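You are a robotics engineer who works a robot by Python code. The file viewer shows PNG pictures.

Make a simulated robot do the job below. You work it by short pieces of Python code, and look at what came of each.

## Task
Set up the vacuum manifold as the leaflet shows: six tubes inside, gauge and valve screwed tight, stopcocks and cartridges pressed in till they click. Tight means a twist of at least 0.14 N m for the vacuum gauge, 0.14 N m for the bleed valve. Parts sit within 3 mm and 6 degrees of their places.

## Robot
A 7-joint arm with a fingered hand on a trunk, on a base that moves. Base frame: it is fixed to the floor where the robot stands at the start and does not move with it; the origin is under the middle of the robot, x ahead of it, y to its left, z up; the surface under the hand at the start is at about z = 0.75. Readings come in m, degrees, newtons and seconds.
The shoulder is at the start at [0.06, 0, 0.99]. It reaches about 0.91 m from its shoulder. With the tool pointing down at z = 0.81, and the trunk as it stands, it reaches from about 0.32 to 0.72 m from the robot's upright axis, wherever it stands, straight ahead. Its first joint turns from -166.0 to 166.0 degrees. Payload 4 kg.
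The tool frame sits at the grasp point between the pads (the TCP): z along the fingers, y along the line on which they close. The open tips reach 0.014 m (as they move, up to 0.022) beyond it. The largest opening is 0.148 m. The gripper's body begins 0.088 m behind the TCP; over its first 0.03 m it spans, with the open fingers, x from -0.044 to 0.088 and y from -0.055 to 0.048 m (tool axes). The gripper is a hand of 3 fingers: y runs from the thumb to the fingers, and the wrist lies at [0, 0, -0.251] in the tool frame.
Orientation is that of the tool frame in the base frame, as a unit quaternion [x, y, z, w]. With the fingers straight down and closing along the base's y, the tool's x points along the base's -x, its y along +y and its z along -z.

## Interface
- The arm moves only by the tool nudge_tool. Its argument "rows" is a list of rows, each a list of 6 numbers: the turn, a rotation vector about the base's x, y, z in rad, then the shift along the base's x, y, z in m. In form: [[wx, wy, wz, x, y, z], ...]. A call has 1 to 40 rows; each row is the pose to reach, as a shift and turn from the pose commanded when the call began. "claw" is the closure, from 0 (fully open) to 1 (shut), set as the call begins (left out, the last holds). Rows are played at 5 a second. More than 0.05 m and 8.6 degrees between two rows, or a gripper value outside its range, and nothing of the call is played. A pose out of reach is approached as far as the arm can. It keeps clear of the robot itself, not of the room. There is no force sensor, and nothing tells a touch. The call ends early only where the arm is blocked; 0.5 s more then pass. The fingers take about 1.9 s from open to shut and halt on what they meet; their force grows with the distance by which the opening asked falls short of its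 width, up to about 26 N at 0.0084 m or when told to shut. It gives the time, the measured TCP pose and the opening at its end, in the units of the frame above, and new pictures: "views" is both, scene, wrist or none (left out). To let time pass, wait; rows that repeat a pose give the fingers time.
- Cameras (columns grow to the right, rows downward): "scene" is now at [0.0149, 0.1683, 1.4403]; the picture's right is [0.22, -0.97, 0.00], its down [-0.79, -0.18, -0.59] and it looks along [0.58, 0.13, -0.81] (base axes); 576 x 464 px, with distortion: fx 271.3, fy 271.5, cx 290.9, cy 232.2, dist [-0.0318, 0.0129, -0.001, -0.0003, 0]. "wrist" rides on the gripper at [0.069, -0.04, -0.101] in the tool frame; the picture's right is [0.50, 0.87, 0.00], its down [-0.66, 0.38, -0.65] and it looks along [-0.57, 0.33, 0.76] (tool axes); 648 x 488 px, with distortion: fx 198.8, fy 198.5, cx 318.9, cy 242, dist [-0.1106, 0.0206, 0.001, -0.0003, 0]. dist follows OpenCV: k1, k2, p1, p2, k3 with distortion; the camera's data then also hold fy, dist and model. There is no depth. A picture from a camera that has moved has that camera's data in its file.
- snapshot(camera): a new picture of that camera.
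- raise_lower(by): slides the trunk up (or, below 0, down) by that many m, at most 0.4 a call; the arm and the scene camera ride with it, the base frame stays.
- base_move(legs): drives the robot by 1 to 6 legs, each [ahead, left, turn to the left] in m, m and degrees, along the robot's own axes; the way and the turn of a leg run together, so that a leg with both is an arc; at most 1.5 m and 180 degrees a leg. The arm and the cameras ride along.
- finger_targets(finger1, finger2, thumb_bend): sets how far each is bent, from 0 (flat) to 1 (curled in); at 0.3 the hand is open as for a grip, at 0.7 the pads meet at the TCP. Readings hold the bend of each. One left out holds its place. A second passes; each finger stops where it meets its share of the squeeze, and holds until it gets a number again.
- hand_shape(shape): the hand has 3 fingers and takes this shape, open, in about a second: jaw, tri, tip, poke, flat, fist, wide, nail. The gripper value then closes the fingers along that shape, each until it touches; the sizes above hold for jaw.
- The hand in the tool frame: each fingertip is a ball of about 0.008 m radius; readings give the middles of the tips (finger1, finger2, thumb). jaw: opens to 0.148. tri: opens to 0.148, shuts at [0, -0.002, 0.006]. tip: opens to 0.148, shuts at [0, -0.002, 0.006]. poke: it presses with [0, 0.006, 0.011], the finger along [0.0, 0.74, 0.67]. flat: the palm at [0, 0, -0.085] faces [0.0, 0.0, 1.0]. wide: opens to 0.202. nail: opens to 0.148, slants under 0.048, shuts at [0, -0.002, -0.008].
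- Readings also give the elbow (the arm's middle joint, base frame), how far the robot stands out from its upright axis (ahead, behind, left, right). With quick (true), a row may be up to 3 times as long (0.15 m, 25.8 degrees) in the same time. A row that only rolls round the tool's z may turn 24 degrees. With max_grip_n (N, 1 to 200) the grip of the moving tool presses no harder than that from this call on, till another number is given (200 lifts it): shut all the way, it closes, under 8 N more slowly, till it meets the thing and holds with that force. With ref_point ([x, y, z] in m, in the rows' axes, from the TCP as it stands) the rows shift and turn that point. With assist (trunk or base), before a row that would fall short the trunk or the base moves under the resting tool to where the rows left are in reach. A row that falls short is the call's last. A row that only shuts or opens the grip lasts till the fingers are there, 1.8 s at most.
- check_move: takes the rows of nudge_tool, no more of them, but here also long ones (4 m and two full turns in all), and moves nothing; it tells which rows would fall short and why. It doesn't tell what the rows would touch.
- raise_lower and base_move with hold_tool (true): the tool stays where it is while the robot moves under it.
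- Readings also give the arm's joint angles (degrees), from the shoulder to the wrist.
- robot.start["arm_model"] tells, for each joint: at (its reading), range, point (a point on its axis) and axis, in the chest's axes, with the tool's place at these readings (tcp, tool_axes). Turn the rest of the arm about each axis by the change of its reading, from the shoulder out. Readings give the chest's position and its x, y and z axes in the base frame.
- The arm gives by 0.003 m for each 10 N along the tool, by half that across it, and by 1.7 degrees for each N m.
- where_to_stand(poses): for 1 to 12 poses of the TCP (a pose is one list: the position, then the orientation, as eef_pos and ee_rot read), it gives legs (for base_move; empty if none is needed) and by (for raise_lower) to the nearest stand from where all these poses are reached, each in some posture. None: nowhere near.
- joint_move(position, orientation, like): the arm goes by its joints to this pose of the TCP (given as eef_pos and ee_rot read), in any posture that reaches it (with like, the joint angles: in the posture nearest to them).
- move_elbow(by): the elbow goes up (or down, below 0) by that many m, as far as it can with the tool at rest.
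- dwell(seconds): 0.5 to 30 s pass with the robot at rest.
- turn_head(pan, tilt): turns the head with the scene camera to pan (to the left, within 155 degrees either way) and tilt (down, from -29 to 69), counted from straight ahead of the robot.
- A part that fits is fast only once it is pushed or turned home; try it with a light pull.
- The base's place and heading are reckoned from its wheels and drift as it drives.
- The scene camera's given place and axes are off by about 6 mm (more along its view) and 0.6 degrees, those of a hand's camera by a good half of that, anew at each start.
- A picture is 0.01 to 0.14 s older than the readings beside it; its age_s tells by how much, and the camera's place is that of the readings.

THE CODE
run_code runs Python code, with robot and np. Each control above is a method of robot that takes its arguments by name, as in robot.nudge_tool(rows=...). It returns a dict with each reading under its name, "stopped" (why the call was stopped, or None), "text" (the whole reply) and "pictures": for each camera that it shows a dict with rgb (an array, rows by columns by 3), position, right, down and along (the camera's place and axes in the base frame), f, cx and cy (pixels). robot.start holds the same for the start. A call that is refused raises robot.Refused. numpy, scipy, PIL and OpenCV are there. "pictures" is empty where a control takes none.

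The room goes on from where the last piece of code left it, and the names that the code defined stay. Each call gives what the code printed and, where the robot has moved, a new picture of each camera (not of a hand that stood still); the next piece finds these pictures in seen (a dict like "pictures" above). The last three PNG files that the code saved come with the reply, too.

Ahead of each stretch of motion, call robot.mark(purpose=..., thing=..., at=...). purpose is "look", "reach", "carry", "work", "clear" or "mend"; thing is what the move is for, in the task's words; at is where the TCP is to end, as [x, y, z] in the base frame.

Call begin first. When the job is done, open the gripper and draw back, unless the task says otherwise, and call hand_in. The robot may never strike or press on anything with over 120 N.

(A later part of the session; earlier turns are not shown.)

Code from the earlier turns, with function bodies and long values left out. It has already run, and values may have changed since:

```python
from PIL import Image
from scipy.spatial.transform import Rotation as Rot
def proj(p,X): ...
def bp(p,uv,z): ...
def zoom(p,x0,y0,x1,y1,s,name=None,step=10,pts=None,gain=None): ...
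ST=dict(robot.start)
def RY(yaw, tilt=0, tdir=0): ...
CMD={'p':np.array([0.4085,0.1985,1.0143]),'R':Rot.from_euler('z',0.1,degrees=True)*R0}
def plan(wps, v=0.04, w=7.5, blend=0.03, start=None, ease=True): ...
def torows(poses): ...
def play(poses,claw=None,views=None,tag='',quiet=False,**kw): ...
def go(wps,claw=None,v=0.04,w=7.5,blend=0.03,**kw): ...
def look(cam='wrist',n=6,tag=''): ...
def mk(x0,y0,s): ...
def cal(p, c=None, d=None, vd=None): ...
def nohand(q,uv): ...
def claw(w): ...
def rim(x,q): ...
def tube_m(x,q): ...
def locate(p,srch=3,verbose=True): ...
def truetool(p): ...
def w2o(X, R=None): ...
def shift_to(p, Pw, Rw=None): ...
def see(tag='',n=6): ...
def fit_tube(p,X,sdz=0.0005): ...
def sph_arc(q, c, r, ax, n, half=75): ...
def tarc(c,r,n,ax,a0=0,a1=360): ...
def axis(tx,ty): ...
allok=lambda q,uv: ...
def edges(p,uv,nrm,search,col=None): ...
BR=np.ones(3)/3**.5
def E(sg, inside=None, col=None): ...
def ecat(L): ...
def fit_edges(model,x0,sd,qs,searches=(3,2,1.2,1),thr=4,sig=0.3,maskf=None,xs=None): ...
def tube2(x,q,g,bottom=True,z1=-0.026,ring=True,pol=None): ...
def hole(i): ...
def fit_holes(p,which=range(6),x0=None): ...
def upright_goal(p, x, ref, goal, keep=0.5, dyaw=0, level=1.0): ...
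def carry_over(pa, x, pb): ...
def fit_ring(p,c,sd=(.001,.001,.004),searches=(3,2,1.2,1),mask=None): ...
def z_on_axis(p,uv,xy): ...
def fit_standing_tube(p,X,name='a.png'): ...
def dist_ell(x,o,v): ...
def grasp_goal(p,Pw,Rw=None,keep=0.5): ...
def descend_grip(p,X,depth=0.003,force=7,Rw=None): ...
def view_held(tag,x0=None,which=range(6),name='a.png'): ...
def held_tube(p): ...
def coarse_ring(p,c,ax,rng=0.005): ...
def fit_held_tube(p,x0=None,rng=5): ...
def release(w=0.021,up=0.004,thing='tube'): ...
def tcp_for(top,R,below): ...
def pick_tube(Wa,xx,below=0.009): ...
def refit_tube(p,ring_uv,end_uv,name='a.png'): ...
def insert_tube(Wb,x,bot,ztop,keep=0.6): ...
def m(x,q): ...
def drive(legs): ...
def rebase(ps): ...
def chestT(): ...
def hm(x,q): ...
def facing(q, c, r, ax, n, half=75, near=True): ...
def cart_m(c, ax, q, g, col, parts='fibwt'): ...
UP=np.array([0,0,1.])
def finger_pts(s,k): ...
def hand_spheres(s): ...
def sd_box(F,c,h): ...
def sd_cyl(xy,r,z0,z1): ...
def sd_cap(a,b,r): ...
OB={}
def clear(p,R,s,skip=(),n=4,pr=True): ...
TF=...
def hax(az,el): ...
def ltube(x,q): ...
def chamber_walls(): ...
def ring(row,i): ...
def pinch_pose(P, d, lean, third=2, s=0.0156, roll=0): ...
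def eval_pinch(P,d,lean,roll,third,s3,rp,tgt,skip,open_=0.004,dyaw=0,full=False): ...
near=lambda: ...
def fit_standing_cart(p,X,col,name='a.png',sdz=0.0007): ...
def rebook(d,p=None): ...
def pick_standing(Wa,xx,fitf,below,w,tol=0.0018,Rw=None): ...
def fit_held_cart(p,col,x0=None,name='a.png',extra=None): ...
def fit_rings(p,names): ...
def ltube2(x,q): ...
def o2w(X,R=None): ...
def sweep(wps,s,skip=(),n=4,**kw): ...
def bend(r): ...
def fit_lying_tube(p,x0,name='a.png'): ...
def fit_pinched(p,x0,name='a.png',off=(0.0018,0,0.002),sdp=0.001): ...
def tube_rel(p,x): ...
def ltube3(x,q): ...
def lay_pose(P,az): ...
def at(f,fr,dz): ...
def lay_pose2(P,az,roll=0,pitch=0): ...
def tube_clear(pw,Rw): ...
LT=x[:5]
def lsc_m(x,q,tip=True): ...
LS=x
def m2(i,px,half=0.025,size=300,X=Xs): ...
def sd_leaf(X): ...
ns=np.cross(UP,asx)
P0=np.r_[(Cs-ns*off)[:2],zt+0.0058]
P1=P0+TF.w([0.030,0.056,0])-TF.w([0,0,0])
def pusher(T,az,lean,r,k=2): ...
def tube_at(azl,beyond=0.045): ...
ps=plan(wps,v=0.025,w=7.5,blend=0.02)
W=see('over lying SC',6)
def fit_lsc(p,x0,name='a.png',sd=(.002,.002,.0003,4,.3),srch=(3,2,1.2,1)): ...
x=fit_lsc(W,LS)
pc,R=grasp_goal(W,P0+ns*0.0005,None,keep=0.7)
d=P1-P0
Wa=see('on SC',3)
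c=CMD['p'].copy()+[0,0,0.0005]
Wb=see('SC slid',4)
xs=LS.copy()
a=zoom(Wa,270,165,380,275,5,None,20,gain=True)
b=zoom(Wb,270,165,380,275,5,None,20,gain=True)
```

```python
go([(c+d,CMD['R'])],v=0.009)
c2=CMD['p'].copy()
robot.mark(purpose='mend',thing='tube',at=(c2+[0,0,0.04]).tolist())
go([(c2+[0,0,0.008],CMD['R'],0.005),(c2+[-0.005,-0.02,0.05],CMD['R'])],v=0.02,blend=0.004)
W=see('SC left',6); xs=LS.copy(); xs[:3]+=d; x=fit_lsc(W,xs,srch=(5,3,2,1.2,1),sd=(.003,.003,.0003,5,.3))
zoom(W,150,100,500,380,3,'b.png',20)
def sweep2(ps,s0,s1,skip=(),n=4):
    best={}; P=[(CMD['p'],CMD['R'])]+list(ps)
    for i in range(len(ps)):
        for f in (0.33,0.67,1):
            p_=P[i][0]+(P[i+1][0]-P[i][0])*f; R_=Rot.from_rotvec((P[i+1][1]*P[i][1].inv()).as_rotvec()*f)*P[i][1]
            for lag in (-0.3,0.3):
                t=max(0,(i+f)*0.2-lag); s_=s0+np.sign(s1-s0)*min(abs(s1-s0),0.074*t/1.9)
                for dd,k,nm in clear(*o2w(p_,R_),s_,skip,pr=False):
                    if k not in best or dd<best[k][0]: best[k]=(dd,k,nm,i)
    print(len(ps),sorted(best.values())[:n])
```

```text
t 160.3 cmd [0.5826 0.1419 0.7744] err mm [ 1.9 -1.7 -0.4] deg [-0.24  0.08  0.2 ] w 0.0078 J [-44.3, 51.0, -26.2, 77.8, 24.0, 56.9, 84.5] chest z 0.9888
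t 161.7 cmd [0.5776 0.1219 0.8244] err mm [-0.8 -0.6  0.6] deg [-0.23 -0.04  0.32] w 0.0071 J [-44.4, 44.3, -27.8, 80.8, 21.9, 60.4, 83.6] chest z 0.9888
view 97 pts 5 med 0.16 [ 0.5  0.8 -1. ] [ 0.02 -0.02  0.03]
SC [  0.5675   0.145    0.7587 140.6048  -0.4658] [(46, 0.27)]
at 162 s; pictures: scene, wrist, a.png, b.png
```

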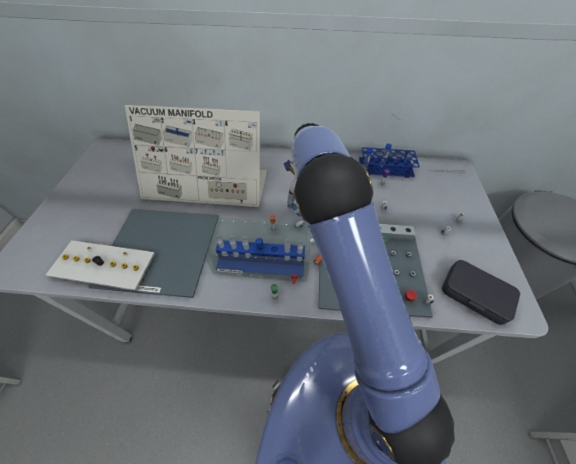

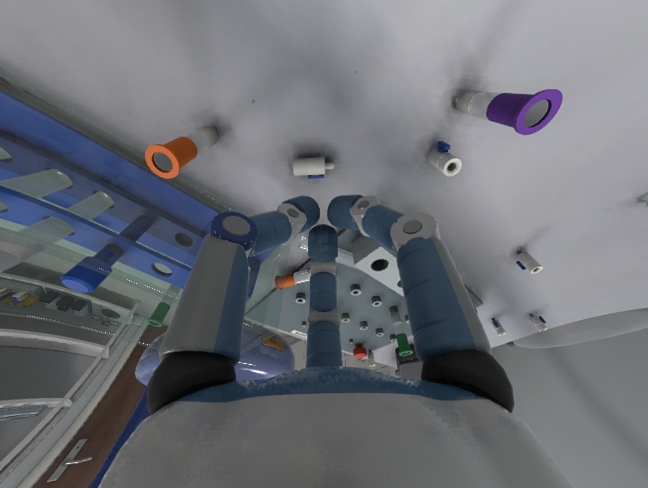

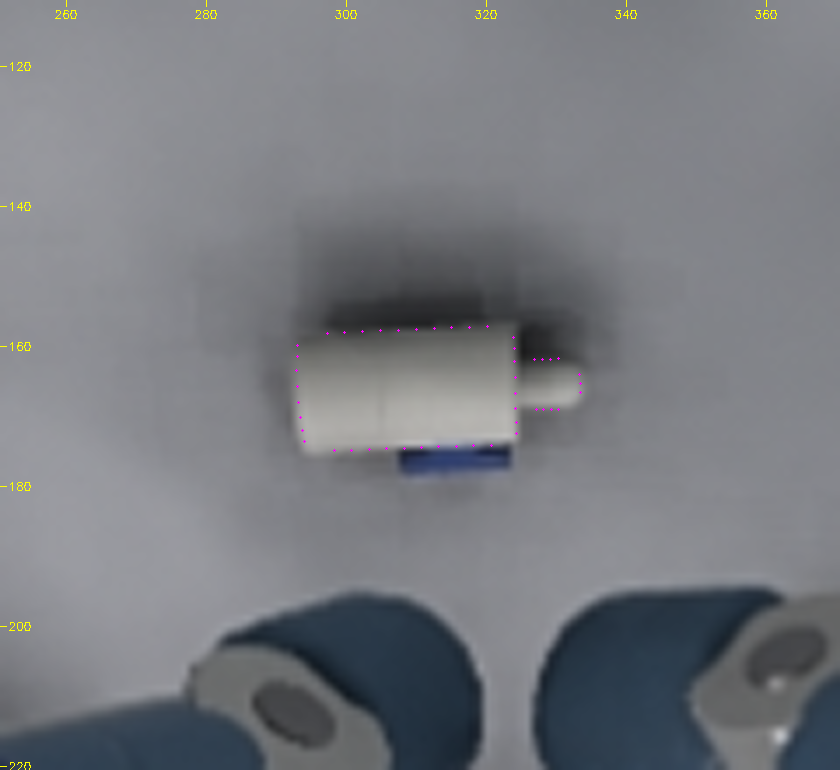

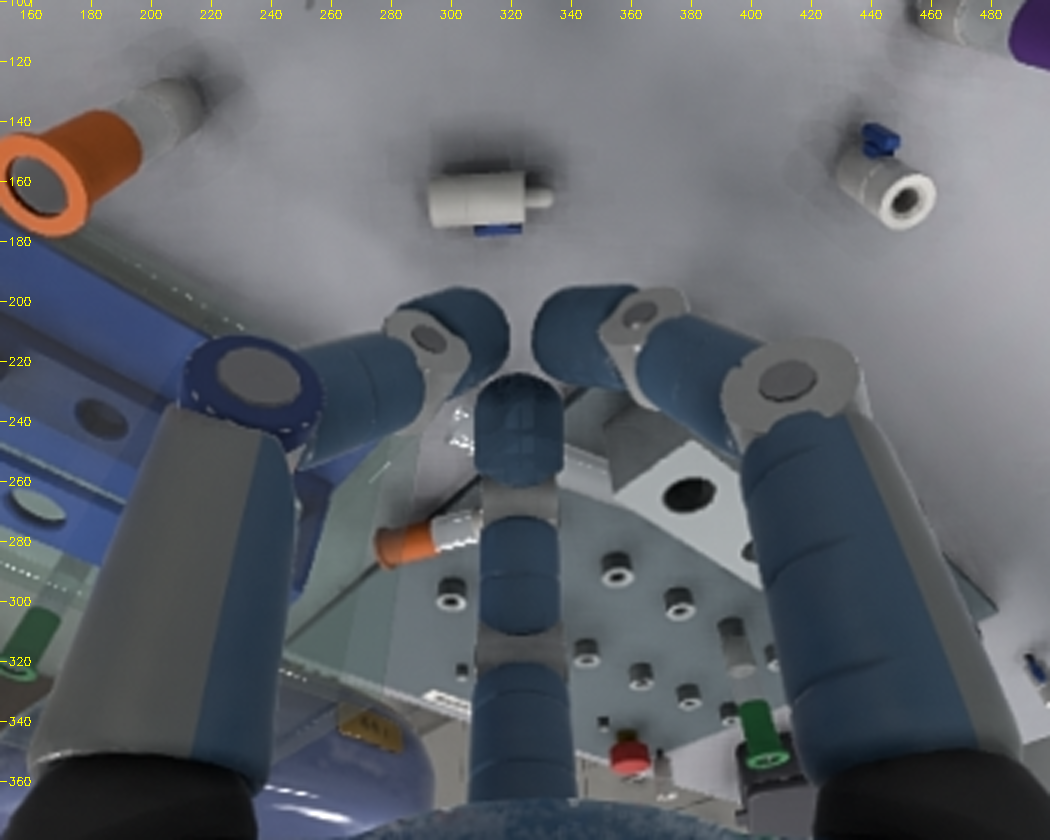

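```python
LS[:5]=x; asx=hax(*LS[3:5]); OB['lyingSC']=sd_cap(LS[:3]-asx*0.003,LS[:3]-asx*0.028,0.008)
Ppu,Rpu=pusher(TF.w([0.0735,0.0445,0.769]),98.4,22,0.082); clear(Ppu,Rpu,0.082,n=7)
ph,Rh=w2o(Ppu,Rpu); c=CMD['p'].copy()
wps=[(c+[-0.01,-0.06,0.03],RY(-165,8,278)),(ph+[0.008,-0.012,0.06],Rh),(ph+[0,-0.002,0.018],Rh,0.012)]
ps=plan(wps,v=0.022,w=6,blend=0.015); sweep2(ps,0.012,0.082,n=6); print(robot.check_move(rows=torows(ps))['text'])
```

```text
[(4.3, 't6', 'thtip'), (5.7, 'tray', 'thtip'), (8.2, 'chamber', 'thmid'), (9.5, 'table', 'thtip'), (10.9, 'orange2', 'thtip'), (12.3, 'block', 'f1tip'), (13.6, 'gauge', 'f2tip')]
12 [(9.9, 'chamber', 'thmid', 6), (12.7, 't6', 'thtip', 11), (16.2, 'orange2', 'thtip', 11), (20.4, 'tray', 'thtip', 11), (22.0, 'orange2tip', 'thtip', 11), (27.5, 'table', 'thtip', 11)]
every row is in reach
fingertips at the last pose, as now bent (base frame): [[0.527, -0.018, 0.82], [0.508, -0.021, 0.82], [0.515, -0.004, 0.813]]
at 162 s; pictures: scene, wrist
```

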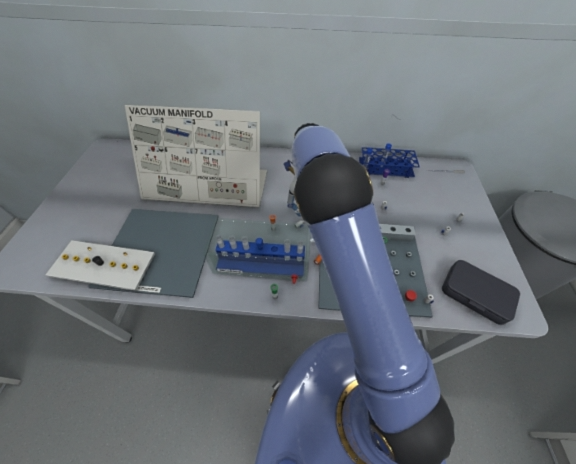

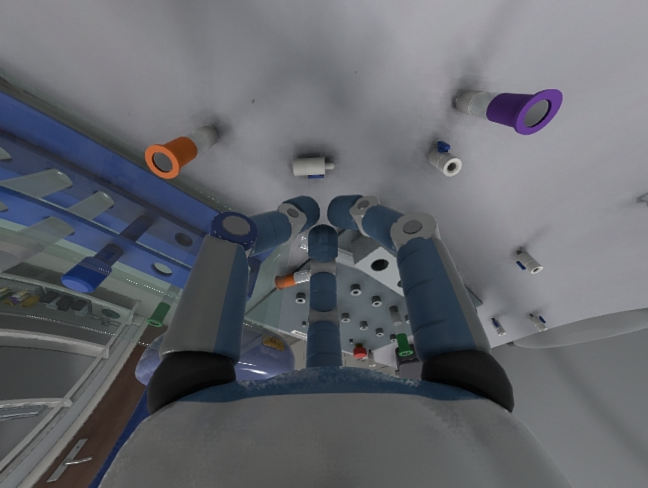

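```python
robot.mark(purpose='mend',thing='tube',at=ph.tolist())
play(ps,claw=0.0)
W=see('pusher hover',6); print(ST['fingertips']); x=fit_lying_tube(W,LT); tube_rel(W,x)
tp,tR=truetool(W); print(TF.l(tR.apply(np.array(ST['fingertips']))+tp).round(4))
zoom(W,100,60,420,300,3.5,'a.png',20,pts=proj(cal(W),ltube2(x,cal(W))[0]))
```

```text
t 164.4 cmd [ 0.5162 -0.0102  0.8231] err mm [ 0.2 -2.5 -0.8] deg [-0.21  0.28 -0.16] w 0.1463 J [-59.2, 39.1, -43.9, 103.9, 5.7, 51.5, 99.0] chest z 0.9892
view 98 pts 11 med 0.30 [0.3 0.1 0. ] [-0.03 -0.02  0.01]
[[0.0701, 0.0417, 0.0066], [-0.0711, 0.041, 0.0057], [-0.0008, -0.0816, 0.0062]]
lying [5.163000e-01 8.940000e-02 7.672000e-01 1.119099e+02 7.440000e-02
 1.060000e-02 2.240000e-02] [(37, 0.11)]
true [ 0.5153 -0.0136  0.8224] tips lateral [-19.1 117.8  23. ] along [-151.6 -117.3  -23.7] z [0.8316 0.833  0.786 ]
[[ 0.1433 -0.0751  0.8316]
 [ 0.0021 -0.0738  0.833 ]
 [ 0.0724  0.0394  0.786 ]]
at 164 s; pictures: scene, wrist, a.png
```

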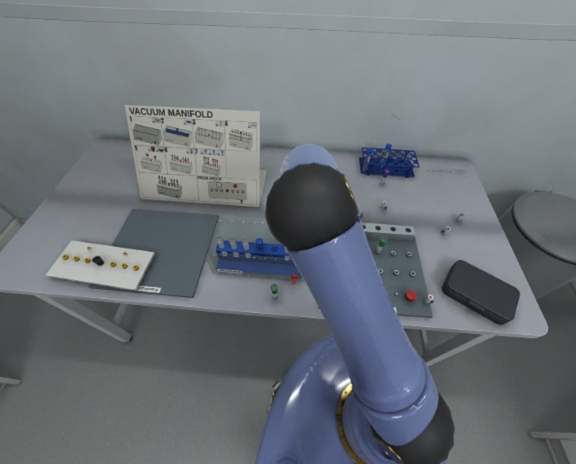

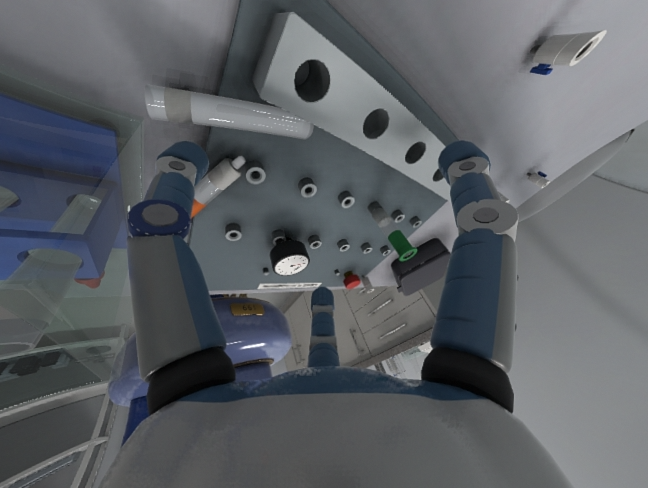

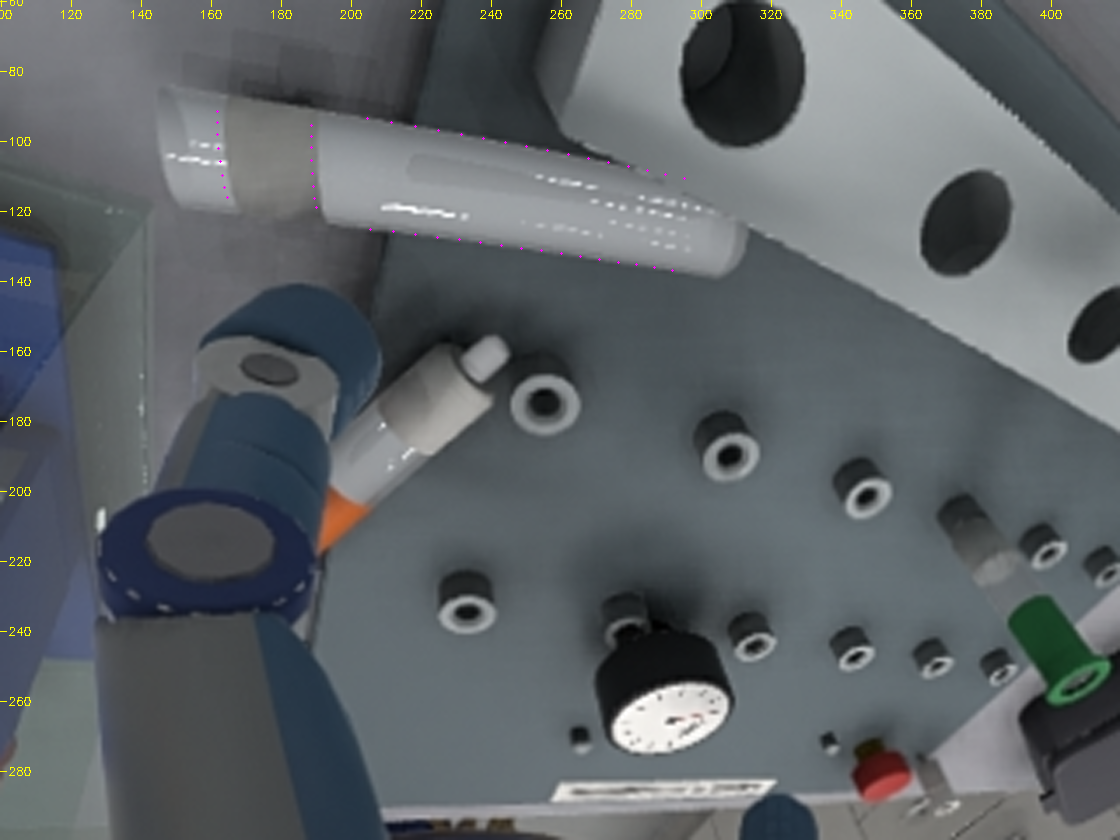

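```python
LT=x[:5]
tp,tR=truetool(W); off=tR.apply(np.array(ST['fingertips'][2]))
def push_goal(loc,z=0.7685): return grasp_goal(W,TF.w([*loc,z])-off,None,keep=0.6)
wps=[(*push_goal((0.0735,0.0445)),0.007),(*push_goal((0.095,0.046)),0.005),(*push_goal((0.103,0.0485)),0.004),(*push_goal((0.1085,0.0515)),0.003)]
robot.mark(purpose='mend',thing='tube',at=wps[-1][0].tolist())
go(wps,v=0.007,blend=0.002)
W2=see('pushed',6); tp,tR=truetool(W2); print(TF.l(tR.apply(np.array(ST['fingertips']))+tp).round(4))
zoom(W2,80,80,400,320,3.5,'a.png',20)
```

```text
t 167.3 cmd [0.5503 0.006  0.8054] err mm [ 1.1 -1.2  0.3] deg [-0.21  0.28 -0.16] w 0.1463 J [-55.0, 45.3, -41.1, 95.0, 8.1, 53.9, 98.5] chest z 0.9892
view 99 pts 12 med 0.31 [ 0.8  0.5 -0.4] [-0.02 -0.04  0.  ]
[[ 0.1791 -0.0631  0.8147]
 [ 0.0379 -0.0618  0.8161]
 [ 0.1082  0.0515  0.7692]]
at 167 s; pictures: scene, wrist, a.png
```

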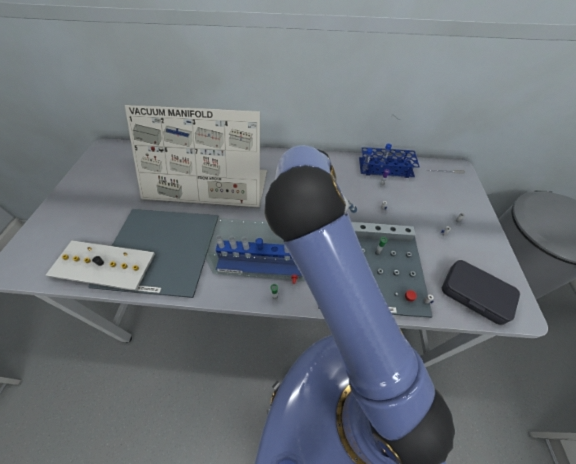

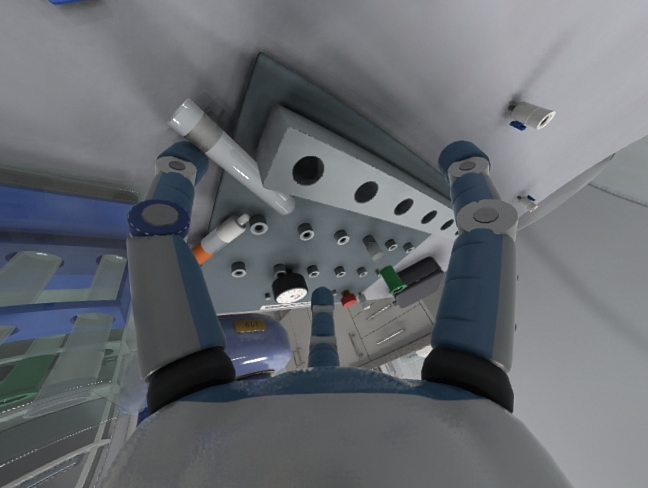

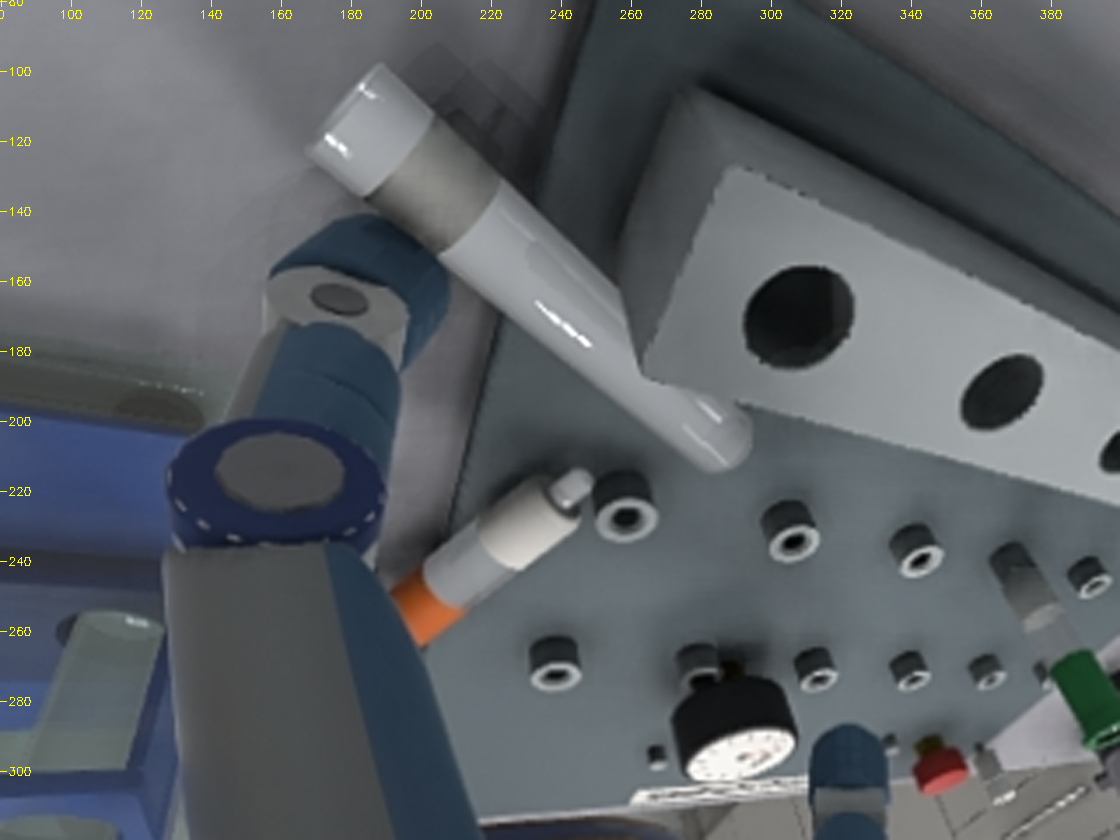

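```python
q=cal(W2); m_=mk(80,80,3.5); A=bp(q,np.array([m_(345,108),m_(722,440)]),0.7674); az=np.degrees(np.arctan2(*(A[0]-A[1])[[1,0]]))
x=fit_lying_tube(W2,np.r_[A[0],az,0]); LT=x[:5]; am=hax(*LT[3:5]); print(TF.l(np.array([LT[:3],LT[:3]-am*0.09])).round(4),LT[3]-TF.yaw)
ends=np.r_[tarc(LT[:3],0.008,24,am)[0],tarc(LT[:3]-am*0.09,0.008,24,am)[0]]
zoom(W2,140,80,320,240,6,'a.png',20,pts=proj(q,np.r_[ltube2(x,q)[0],ends]))
OB['t6']=sd_cap(LT[:3]-am*0.004,LT[:3]-am*0.086,0.008)
for lean in (45,48,51):
  for dz in (-0.004,-0.003):
    p,R=pinch_pose(LT[:3]-am*0.010+[0,0,dz],-am,lean,1,0.0135); print(lean,dz,clear(p,R,0.0225,pr=False)[:8])
  print('   ',robot.check_move(rows=torows([(w2o(p)+[0,0,0.08],w2o(p,R)[1]),w2o(p,R)]))['text'][:200])
```

```text
lying [5.59000e-01 8.89000e-02 7.67400e-01 7.05836e+01 7.10000e-03 1.05000e-02
 2.25000e-02] [(24, 0.04)]
[[ 0.1314  0.0611  0.7674]
 [ 0.0894 -0.0185  0.7674]] 62.205325934007156
45 -0.004 [(0.2, 't6', 'f2tip'), (0.7, 'table', 'f1tip'), (3.6, 'tray', 'f1tip'), (6.5, 'block', 'f2tip'), (17.1, 'lyingSC', 'f1mid'), (19.1, 'o1', 'palm'), (19.7, 'chamber', 'thmid'), (31.2, 's1', 'f1mid')]
45 -0.003 [(1.2, 't6', 'f2tip'), (1.7, 'table', 'f1tip'), (3.7, 'tray', 'f1tip'), (6.6, 'block', 'f2tip'), (17.5, 'lyingSC', 'f1mid'), (19.7, 'chamber', 'thmid'), (19.7, 'o1', 'palm'), (31.2, 's1', 'f1mid')]
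    every row is in reach
fingertips at the last pose, as now bent (base frame): [[0.632, 0.078, 0.74], [0.536, 0.02, 0.827], [0.498, 0.125, 0.74]]
48 -0.004 [(0.6, 'table', 'f1tip'), (1.2, 't6', 'f2tip'), (3.4, 'tray', 'f1tip'), (7.5, 'block', 'f2tip'), (14.6, 'o1', 'palm'), (15.7, 'lyingSC', 'f1mid'), (20.1, 'chamber', 'thmid'), (31.5, 's1', 'f1mid')]
48 -0.003 [(1.6, 'table', 'f1tip'), (2.2, 't6', 'f2tip'), (3.5, 'tray', 'f1tip'), (7.5, 'block', 'f2tip'), (15.2, 'o1', 'palm'), (16.2, 'lyingSC', 'f1mid'), (20.1, 'chamber', 'thmid'), (31.5, 's1', 'f1mid')]
    every row is in reach
fingertips at the last pose, as now bent (base frame): [[0.632, 0.077, 0.739], [0.537, 0.023, 0.83], [0.498, 0.124, 0.739]]
51 -0.004 [(0.4, 'table', 'f1tip'), (2.2, 't6', 'f2tip'), (3.2, 'tray', 'f1tip'), (8.5, 'block', 'f2tip'), (11.0, 'o1', 'palm'), (14.4, 'lyingSC', 'f1mid'), (20.6, 'chamber', 'thmid'), (31.7, 's1', 'f1mid')]
51 -0.003 [(1.4, 'table', 'f1tip'), (3.2, 't6', 'f2tip'), (3.3, 'tray', 'f1tip'), (8.5, 'block', 'f2tip'), (11.5, 'o1', 'palm'), (14.9, 'lyingSC', 'f1mid'), (20.6, 'chamber', 'thmid'), (31.7, 's1', 'f1mid')]
    every row is in reach
fingertips at the last pose, as now bent (base frame): [[0.631, 0.075, 0.738], [0.539, 0.026, 0.833], [0.498, 0.123, 0.738]]
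at 167 s; pictures: scene, wrist, a.png
```

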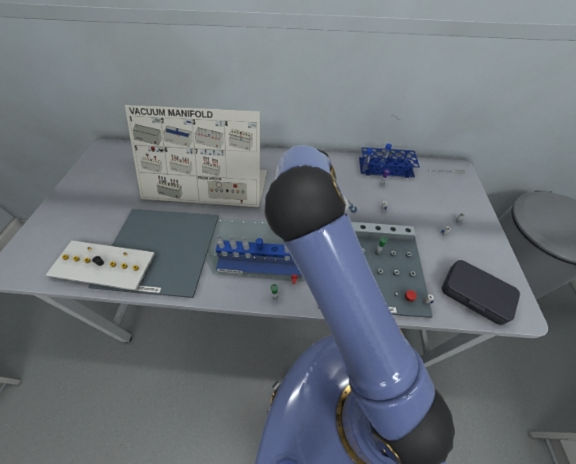

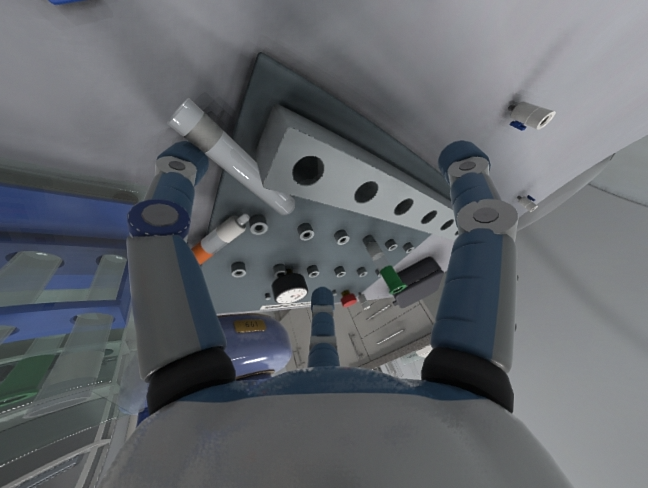

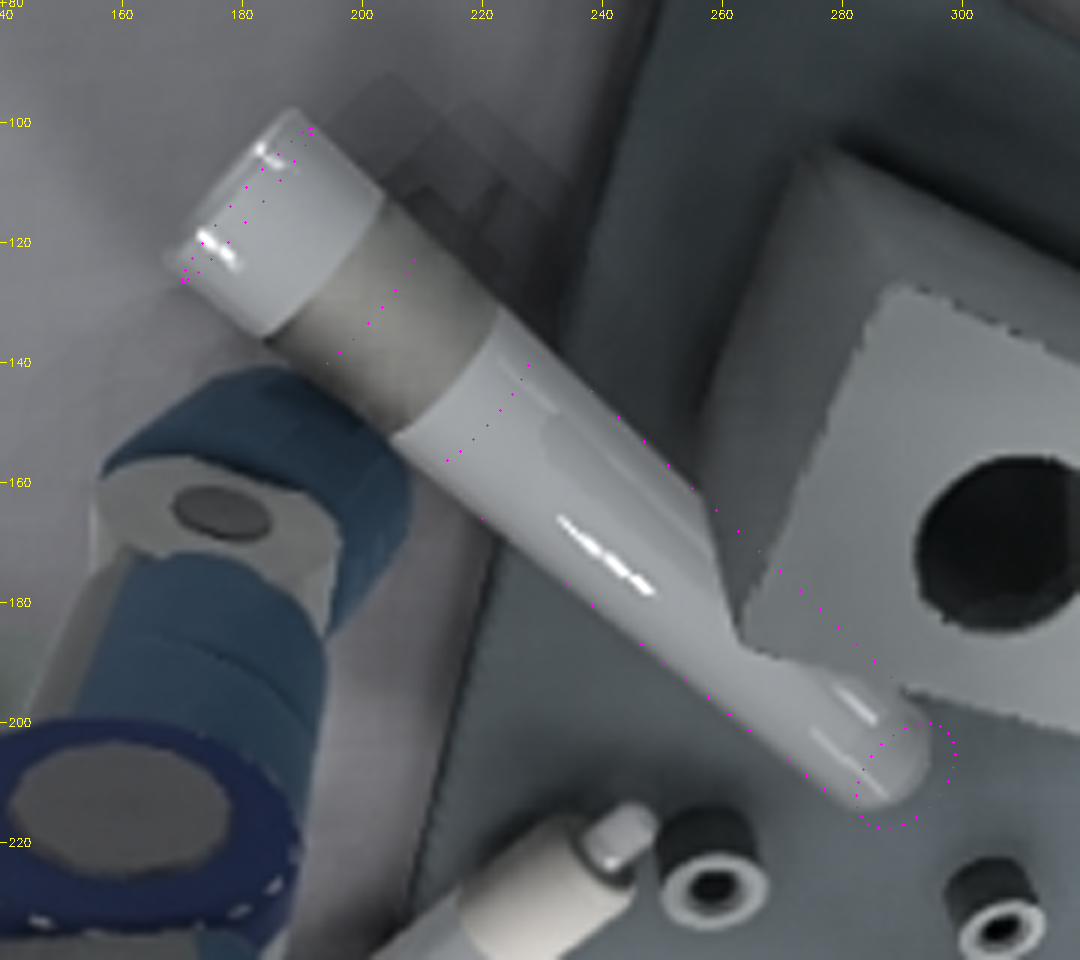

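```python
x=fit_lying_tube(W2,np.r_[LT[:3]+am*0.0038,LT[3:5]]); LT=x[:5]; am=hax(*LT[3:5]); MO=LT[:3]-am*0.002
OB['t6']=sd_cap(MO-am*0.004,MO-am*0.086,0.008)
Pc,Rcr=pinch_pose(MO-am*0.0105+[0,0,-0.0032],-am,47,1,0.0135); clear(Pc,Rcr,0.0225,n=12)
ph,Rh=w2o(Pc,Rcr); c=CMD['p'].copy(); nl=np.cross(UP,am)
wps=[(c+nl*0.003+[0,0,0.004],CMD['R'],0.004),(c+nl*0.003+[0,0,0.04],CMD['R'],0.015),(ph+[0.005,-0.02,0.085],Rot.from_rotvec((Rh*CMD['R'].inv()).as_rotvec()*0.8)*CMD['R']),(ph+[0,0,0.045],Rh,0.02),(ph+[0,0,0.02],Rh,0.012)]
ps=plan(wps[:2],v=0.015,blend=0.003); sweep2(ps,0.082,0.082,n=4)
ps=plan(wps,v=0.022,w=6,blend=0.004); sweep2(ps,0.082,0.0225,n=8); print(robot.check_move(rows=torows(ps))['text'])
print([(p_-c).round(3).tolist() for p_,_ in ps[:5]])
```

```text
lying [5.6010e-01 9.2100e-02 7.6740e-01 7.0604e+01 8.6000e-03 1.0500e-02
 2.2500e-02] [(28, 0.03)]
[(1.4, 'table', 'f1tip'), (1.7, 't6', 'f2tip'), (4.4, 'tray', 'f1tip'), (8.0, 'block', 'f2tip'), (16.1, 'lyingSC', 'f1mid'), (16.3, 'o1', 'palm'), (20.4, 'chamber', 'thmid'), (31.6, 's1', 'f1mid'), (41.7, 'orange2tip', 'f2tip'), (45.4, 'orange2', 'f2tip'), (51.0, 'ringB1', 'f2tip'), (51.7, 'leaflet', 'wrist')]
5 [(0.1, 't6', 'thtip', 0), (10.4, 'table', 'thtip', 0), (13.9, 'tray', 'thtip', 0), (18.7, 'chamber', 'thmid', 1)]
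15 [(-3.4, 't6', 'thtip', 0), (6.5, 'block', 'thtip', 2), (8.8, 'tray', 'thtip', 0), (10.5, 'table', 'thtip', 0), (18.1, 'chamber', 'thmid', 3), (25.1, 'o1', 'palm', 14), (28.1, 'gauge', 'f2tip', 0), (28.1, 'lyingSC', 'f1mid', 14)]
every row is in reach
fingertips at the last pose, as now bent (base frame): [[0.632, 0.078, 0.759], [0.537, 0.023, 0.849], [0.498, 0.125, 0.759]]
[[-0.001, 0.001, 0.002], [-0.003, 0.001, 0.011], [-0.003, 0.001, 0.025], [-0.002, 0.002, 0.04], [-0.0, 0.01, 0.042]]
at 167 s; pictures: scene, wrist
```

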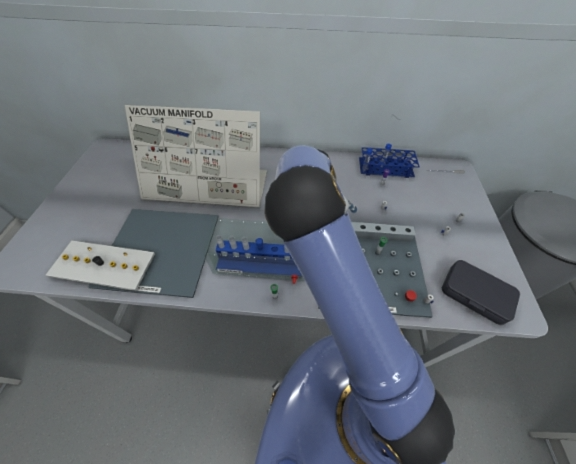

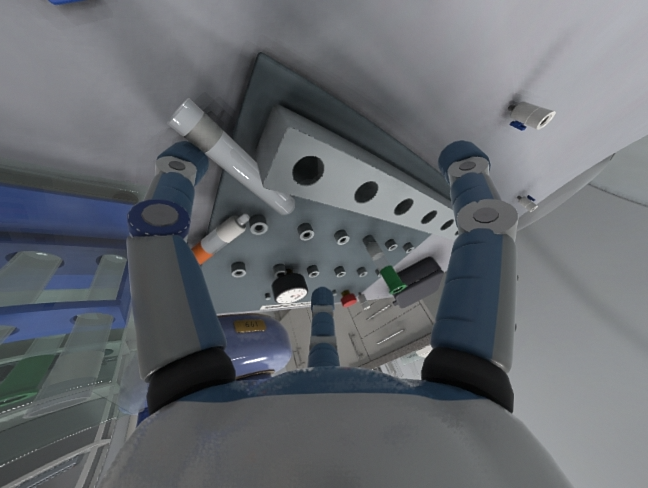

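```python
robot.mark(purpose='mend',thing='tube',at=ph.tolist())
go(wps[:2],v=0.015,blend=0.003)
ps=plan(wps[2:],v=0.022,w=6,blend=0.012); sweep2(ps,0.082,0.0225,n=5)
play(ps,claw=claw(0.029))
W=see('cradle hover',6); print(ST['fingertips']); x=fit_lying_tube(W,LT); tube_rel(W,x); print(Pc,np.degrees((truetool(W)[1]*Rcr.inv()).as_rotvec()).round(2))
zoom(W,180,100,470,340,4,'a.png',20,pts=proj(cal(W),ltube2(x,cal(W))[0]))
```

```text
t 168.8 cmd [0.5475 0.007  0.8454] err mm [ 1.2 -0.4 -0.6] deg [ 0.01  0.29 -0.16] w 0.1463 J [-56.5, 41.4, -42.9, 93.7, 6.2, 58.7, 98.6] chest z 0.9892
12 [(7.2, 't6', 'f1tip', 11), (11.5, 'block', 'f2tip', 11), (15.8, 'chamber', 'thtip', 3), (16.5, 'tray', 'f1tip', 11), (21.4, 'table', 'f1tip', 11)]
t 171.7 cmd [0.5573 0.0808 0.7931] err mm [0.1 0.6 0.3] deg [-0.11  0.09 -0.04] w 0.0284 J [-45.0, 76.3, -30.7, 37.4, -0.9, 106.0, 75.9] chest z 0.9892
view 100 no points
[[0.0178, 0.0111, 0.0059], [-0.0176, 0.0099, 0.0063], [0.0, -0.0228, 0.0065]]
lying [5.62100e-01 9.29000e-02 7.67400e-01 6.91719e+01 8.50000e-03 1.05000e-02
 2.25000e-02] [(24, 0.19)]
true [0.5557 0.0804 0.7937] tips lateral [-16.9   1.3  21.3] along [-11.2 -32.4 -11.5] z [0.7824 0.8042 0.7809]
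[0.55582216 0.07997549 0.77310084] [-0.13  0.12  0.02]
at 172 s; pictures: scene, wrist, a.png
```

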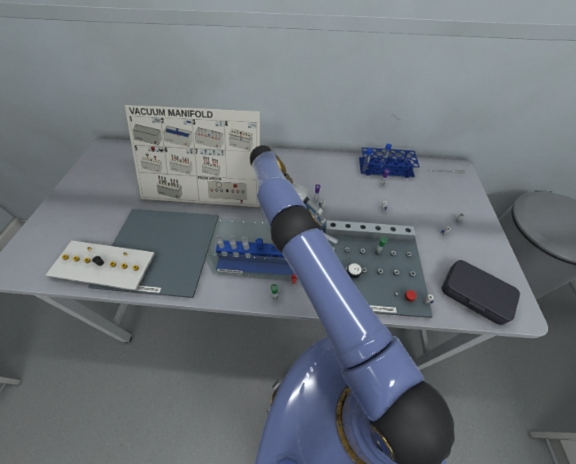

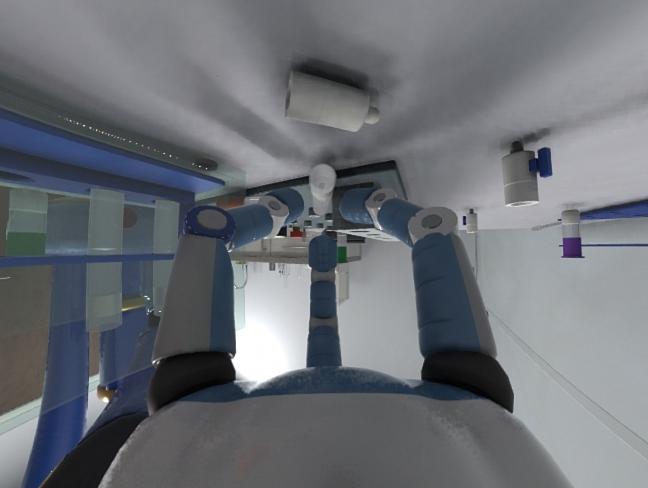

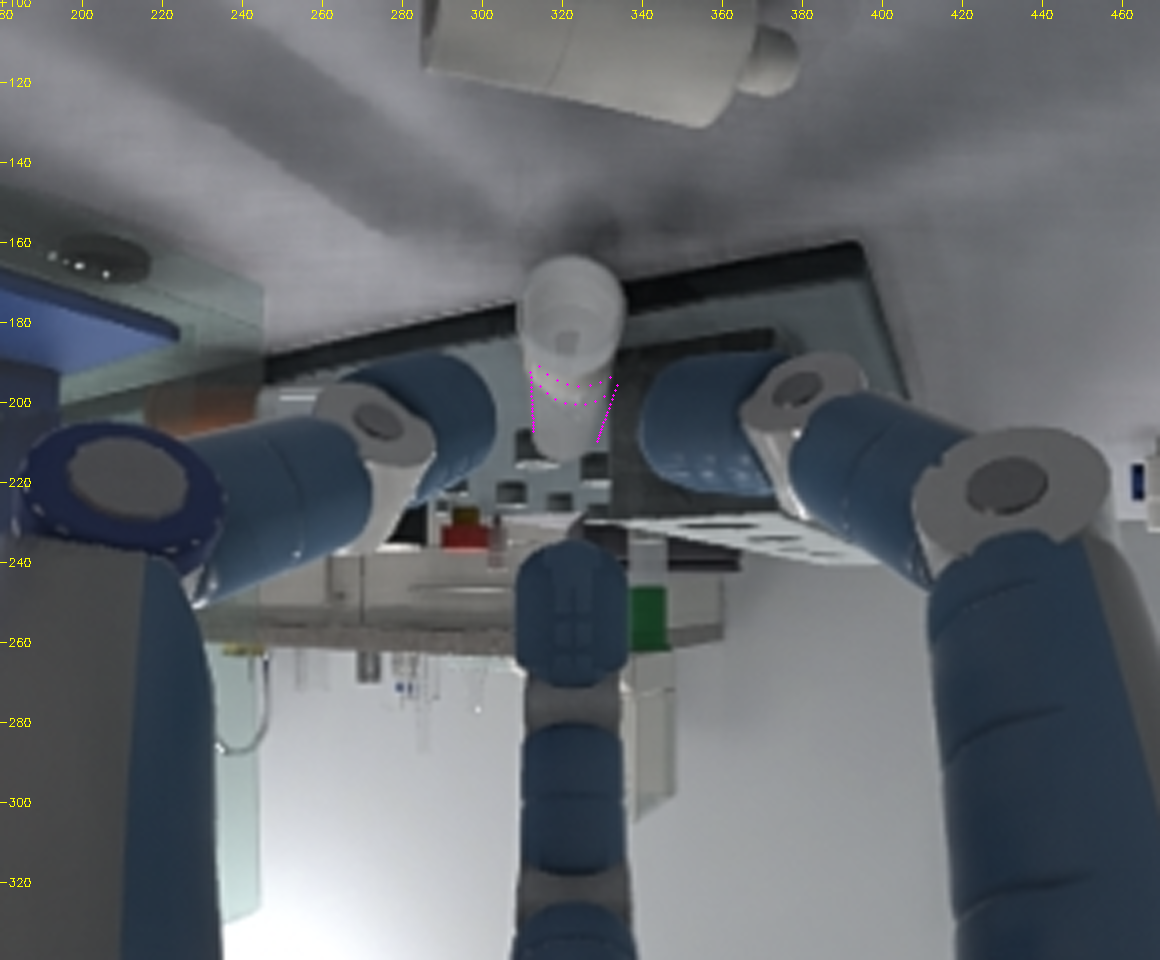

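```python
q=cal(W); print('mouth px',proj(q,MO),'cam',q['position'].round(3))
mring=lambda x,q:ecat([E(tarc(x,0.008,24,am),x,BR)])
c_,sd,st=fit_edges(mring,MO,[.001,.001,.001],[q],searches=(3,2,1.2,1),thr=2); print(c_.round(4),MO.round(4),st)
xs=fit_lsc(W,LS,sd=(.001,.001,.002,1,.3))
dm=c_-MO; dm=dm-am*(dm@am); print(dm.round(4))
pc,R=grasp_goal(W,Pc+dm*[1,1,0.7],None,keep=0.7)
go([(pc+[0,0,0.008],R,0.008),(pc,R,0.004)],v=0.008,blend=0.002)
W2=see('cradle',6); q=cal(W2); print(ST['fingertips']); tp,tR=truetool(W2)
c2,sd,st=fit_edges(mring,c_,[.001,.001,.001],[q],searches=(3,2,1.2,1),thr=2); print(c2.round(4),st); tube_rel(W2,np.r_[c2,LT[3:5]])
zoom(W2,260,160,390,290,7,'a.png',20,pts=proj(q,mring(c2,q)[0]),gain=True)
```

```text
mouth px [[322.65052022 179.70317579]] cam [0.596 0.198 0.808]
[0.5596 0.0917 0.7662] [0.5594 0.0902 0.7674] [(15, 0.02)]
SC [  0.567    0.1444   0.758  140.6744  -0.4617] [(24, 0.2)]
[-0.0003  0.0001 -0.0012]
t 173.4 cmd [0.5571 0.0806 0.7719] err mm [ 1.  -2.3 -0.6] deg [-0.15  0.25  0.06] w 0.0288 J [-44.8, 78.1, -30.2, 37.8, -0.5, 104.0, 76.8] chest z 0.9892
view 101 no points
[[0.0187, 0.0113, 0.0063], [-0.0192, 0.0107, 0.0066], [0.0002, -0.022, 0.0058]]
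[0.5601 0.0915 0.7668] [(21, 0.13)]
true [0.5559 0.0778 0.7721] tips lateral [-19.7  -0.2  18.4] along [-11.9 -34.2 -11.1] z [0.76   0.7837 0.76  ]
at 173 s; pictures: scene, wrist, a.png
```

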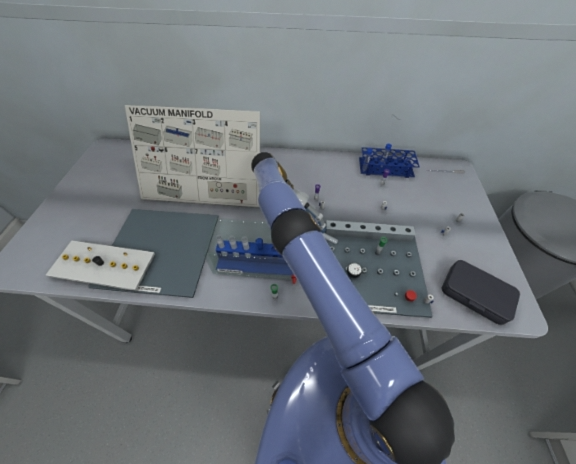

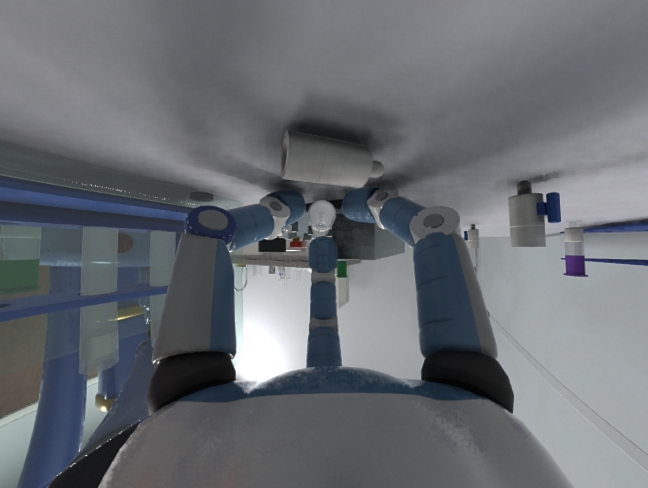

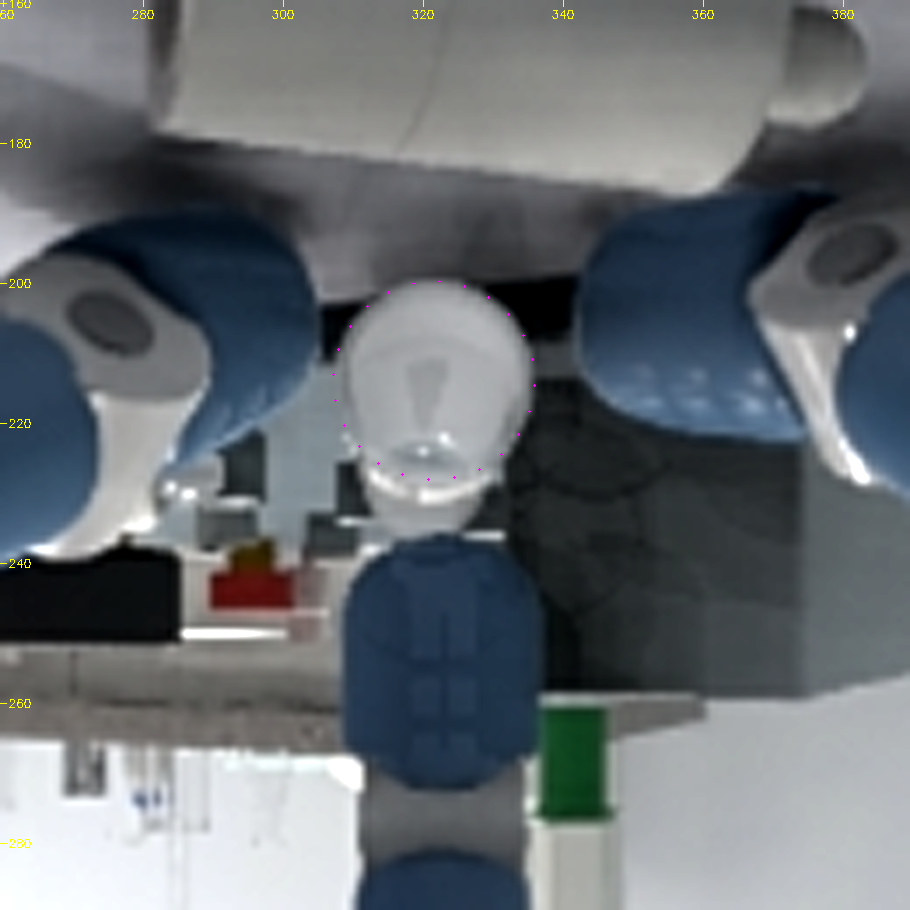

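```python
robot.mark(purpose='mend',thing='tube',at=CMD['p'].tolist())
play([(CMD['p']+[0,0,0.0003],CMD['R'])]*2,claw=claw(0.013),max_grip_n=200)
W3_=see('cradled',6); q=cal(W3_); print(ST['fingertips'],ST['bend'])
c3,sd,st=fit_edges(mring,c2,[.001,.001,.001],[q],searches=(3,2,1.2,1),thr=2); print(c3.round(4),st); tube_rel(W3_,np.r_[c3,LT[3:5]])
zoom(W3_,260,160,390,290,7,'a.png',20,pts=proj(q,mring(c3,q)[0]),gain=True)
```

```text
t 174.7 cmd [0.5571 0.0806 0.7722] err mm [-0.2 -2.4 -0.7] deg [-0.28  0.18 -0.01] w 0.0187 J [-44.8, 78.1, -30.3, 37.7, -0.6, 104.2, 76.8] chest z 0.9892
view 102 no points
[[0.0126, 0.0081, 0.0044], [-0.0142, 0.0076, 0.0058], [0.0001, -0.0164, 0.0054]] [0.67, 0.66, 0.65]
[0.5609 0.0918 0.7667] [(22, 0.11)]
true [0.555  0.0771 0.7724] tips lateral [-12.6   1.2  14.9] along [-14.3 -31.  -14.1] z [0.7643 0.7803 0.7626]
at 175 s; pictures: scene, wrist, a.png
```

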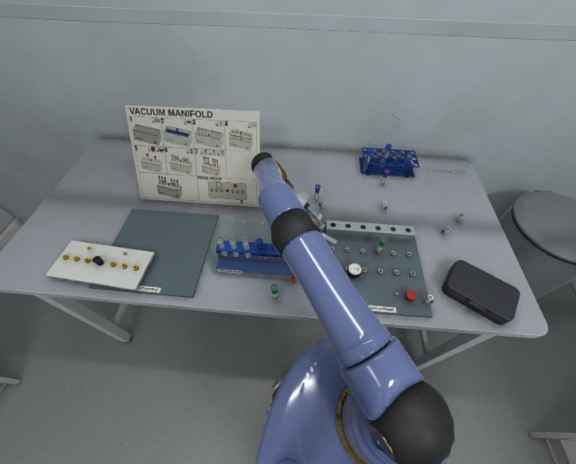

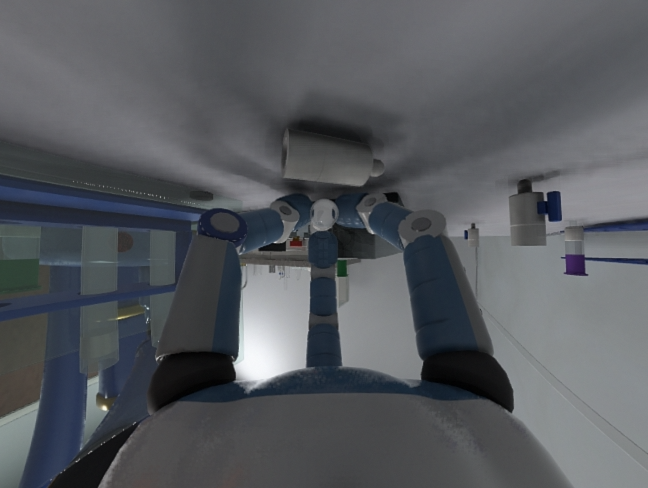

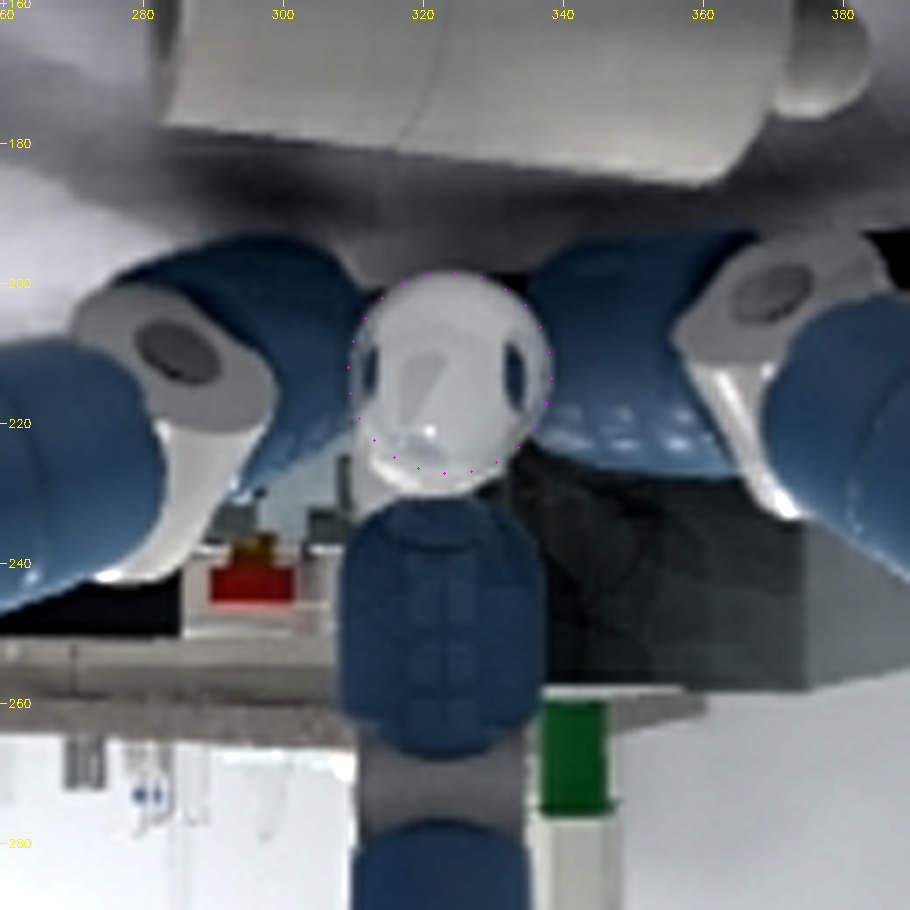

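```python
cB=CMD['p'].copy(); RB=CMD['R']; Lp=0.075
def arcp(th):
    t=np.radians(th); return cB-am*(Lp*(1-np.cos(t))+0.007*np.sin(t))+UP*(Lp*np.sin(t)-0.007*(1-np.cos(t)))
robot.mark(purpose='mend',thing='tube',at=arcp(45).tolist())
play([(arcp(t),RB) for t in (1.5,4.5,8.5,12.5,16.5,20)])
W4=see('raised 20',6); print(ST['fingertips'],ST['bend'])
S=look('scene',4); locate(S)
a=zoom(W4,260,140,390,290,5,None,20,gain=True); b=zoom(S,295,195,360,270,10,None,20); Image.fromarray(np.hstack([a,b])).save('a.png')
```

```text
t 176.2 cmd [0.5548 0.0741 0.7974] err mm [ 0.9 -2.   0.2] deg [-0.05  0.02  0.1 ] w 0.0176 J [-45.9, 73.5, -30.9, 43.2, -1.5, 103.0, 75.5] chest z 0.9892
view 103 no points
[[0.0109, 0.0081, 0.0053], [-0.0097, 0.0049, 0.0038], [-0.0004, -0.0149, 0.0051]] [0.67, 0.69, 0.65]
view 104 pts 49 med 0.10 [-0.   0.1  0.2] [0.02 0.01 0.02]
at 176 s; pictures: scene, wrist, a.png
```

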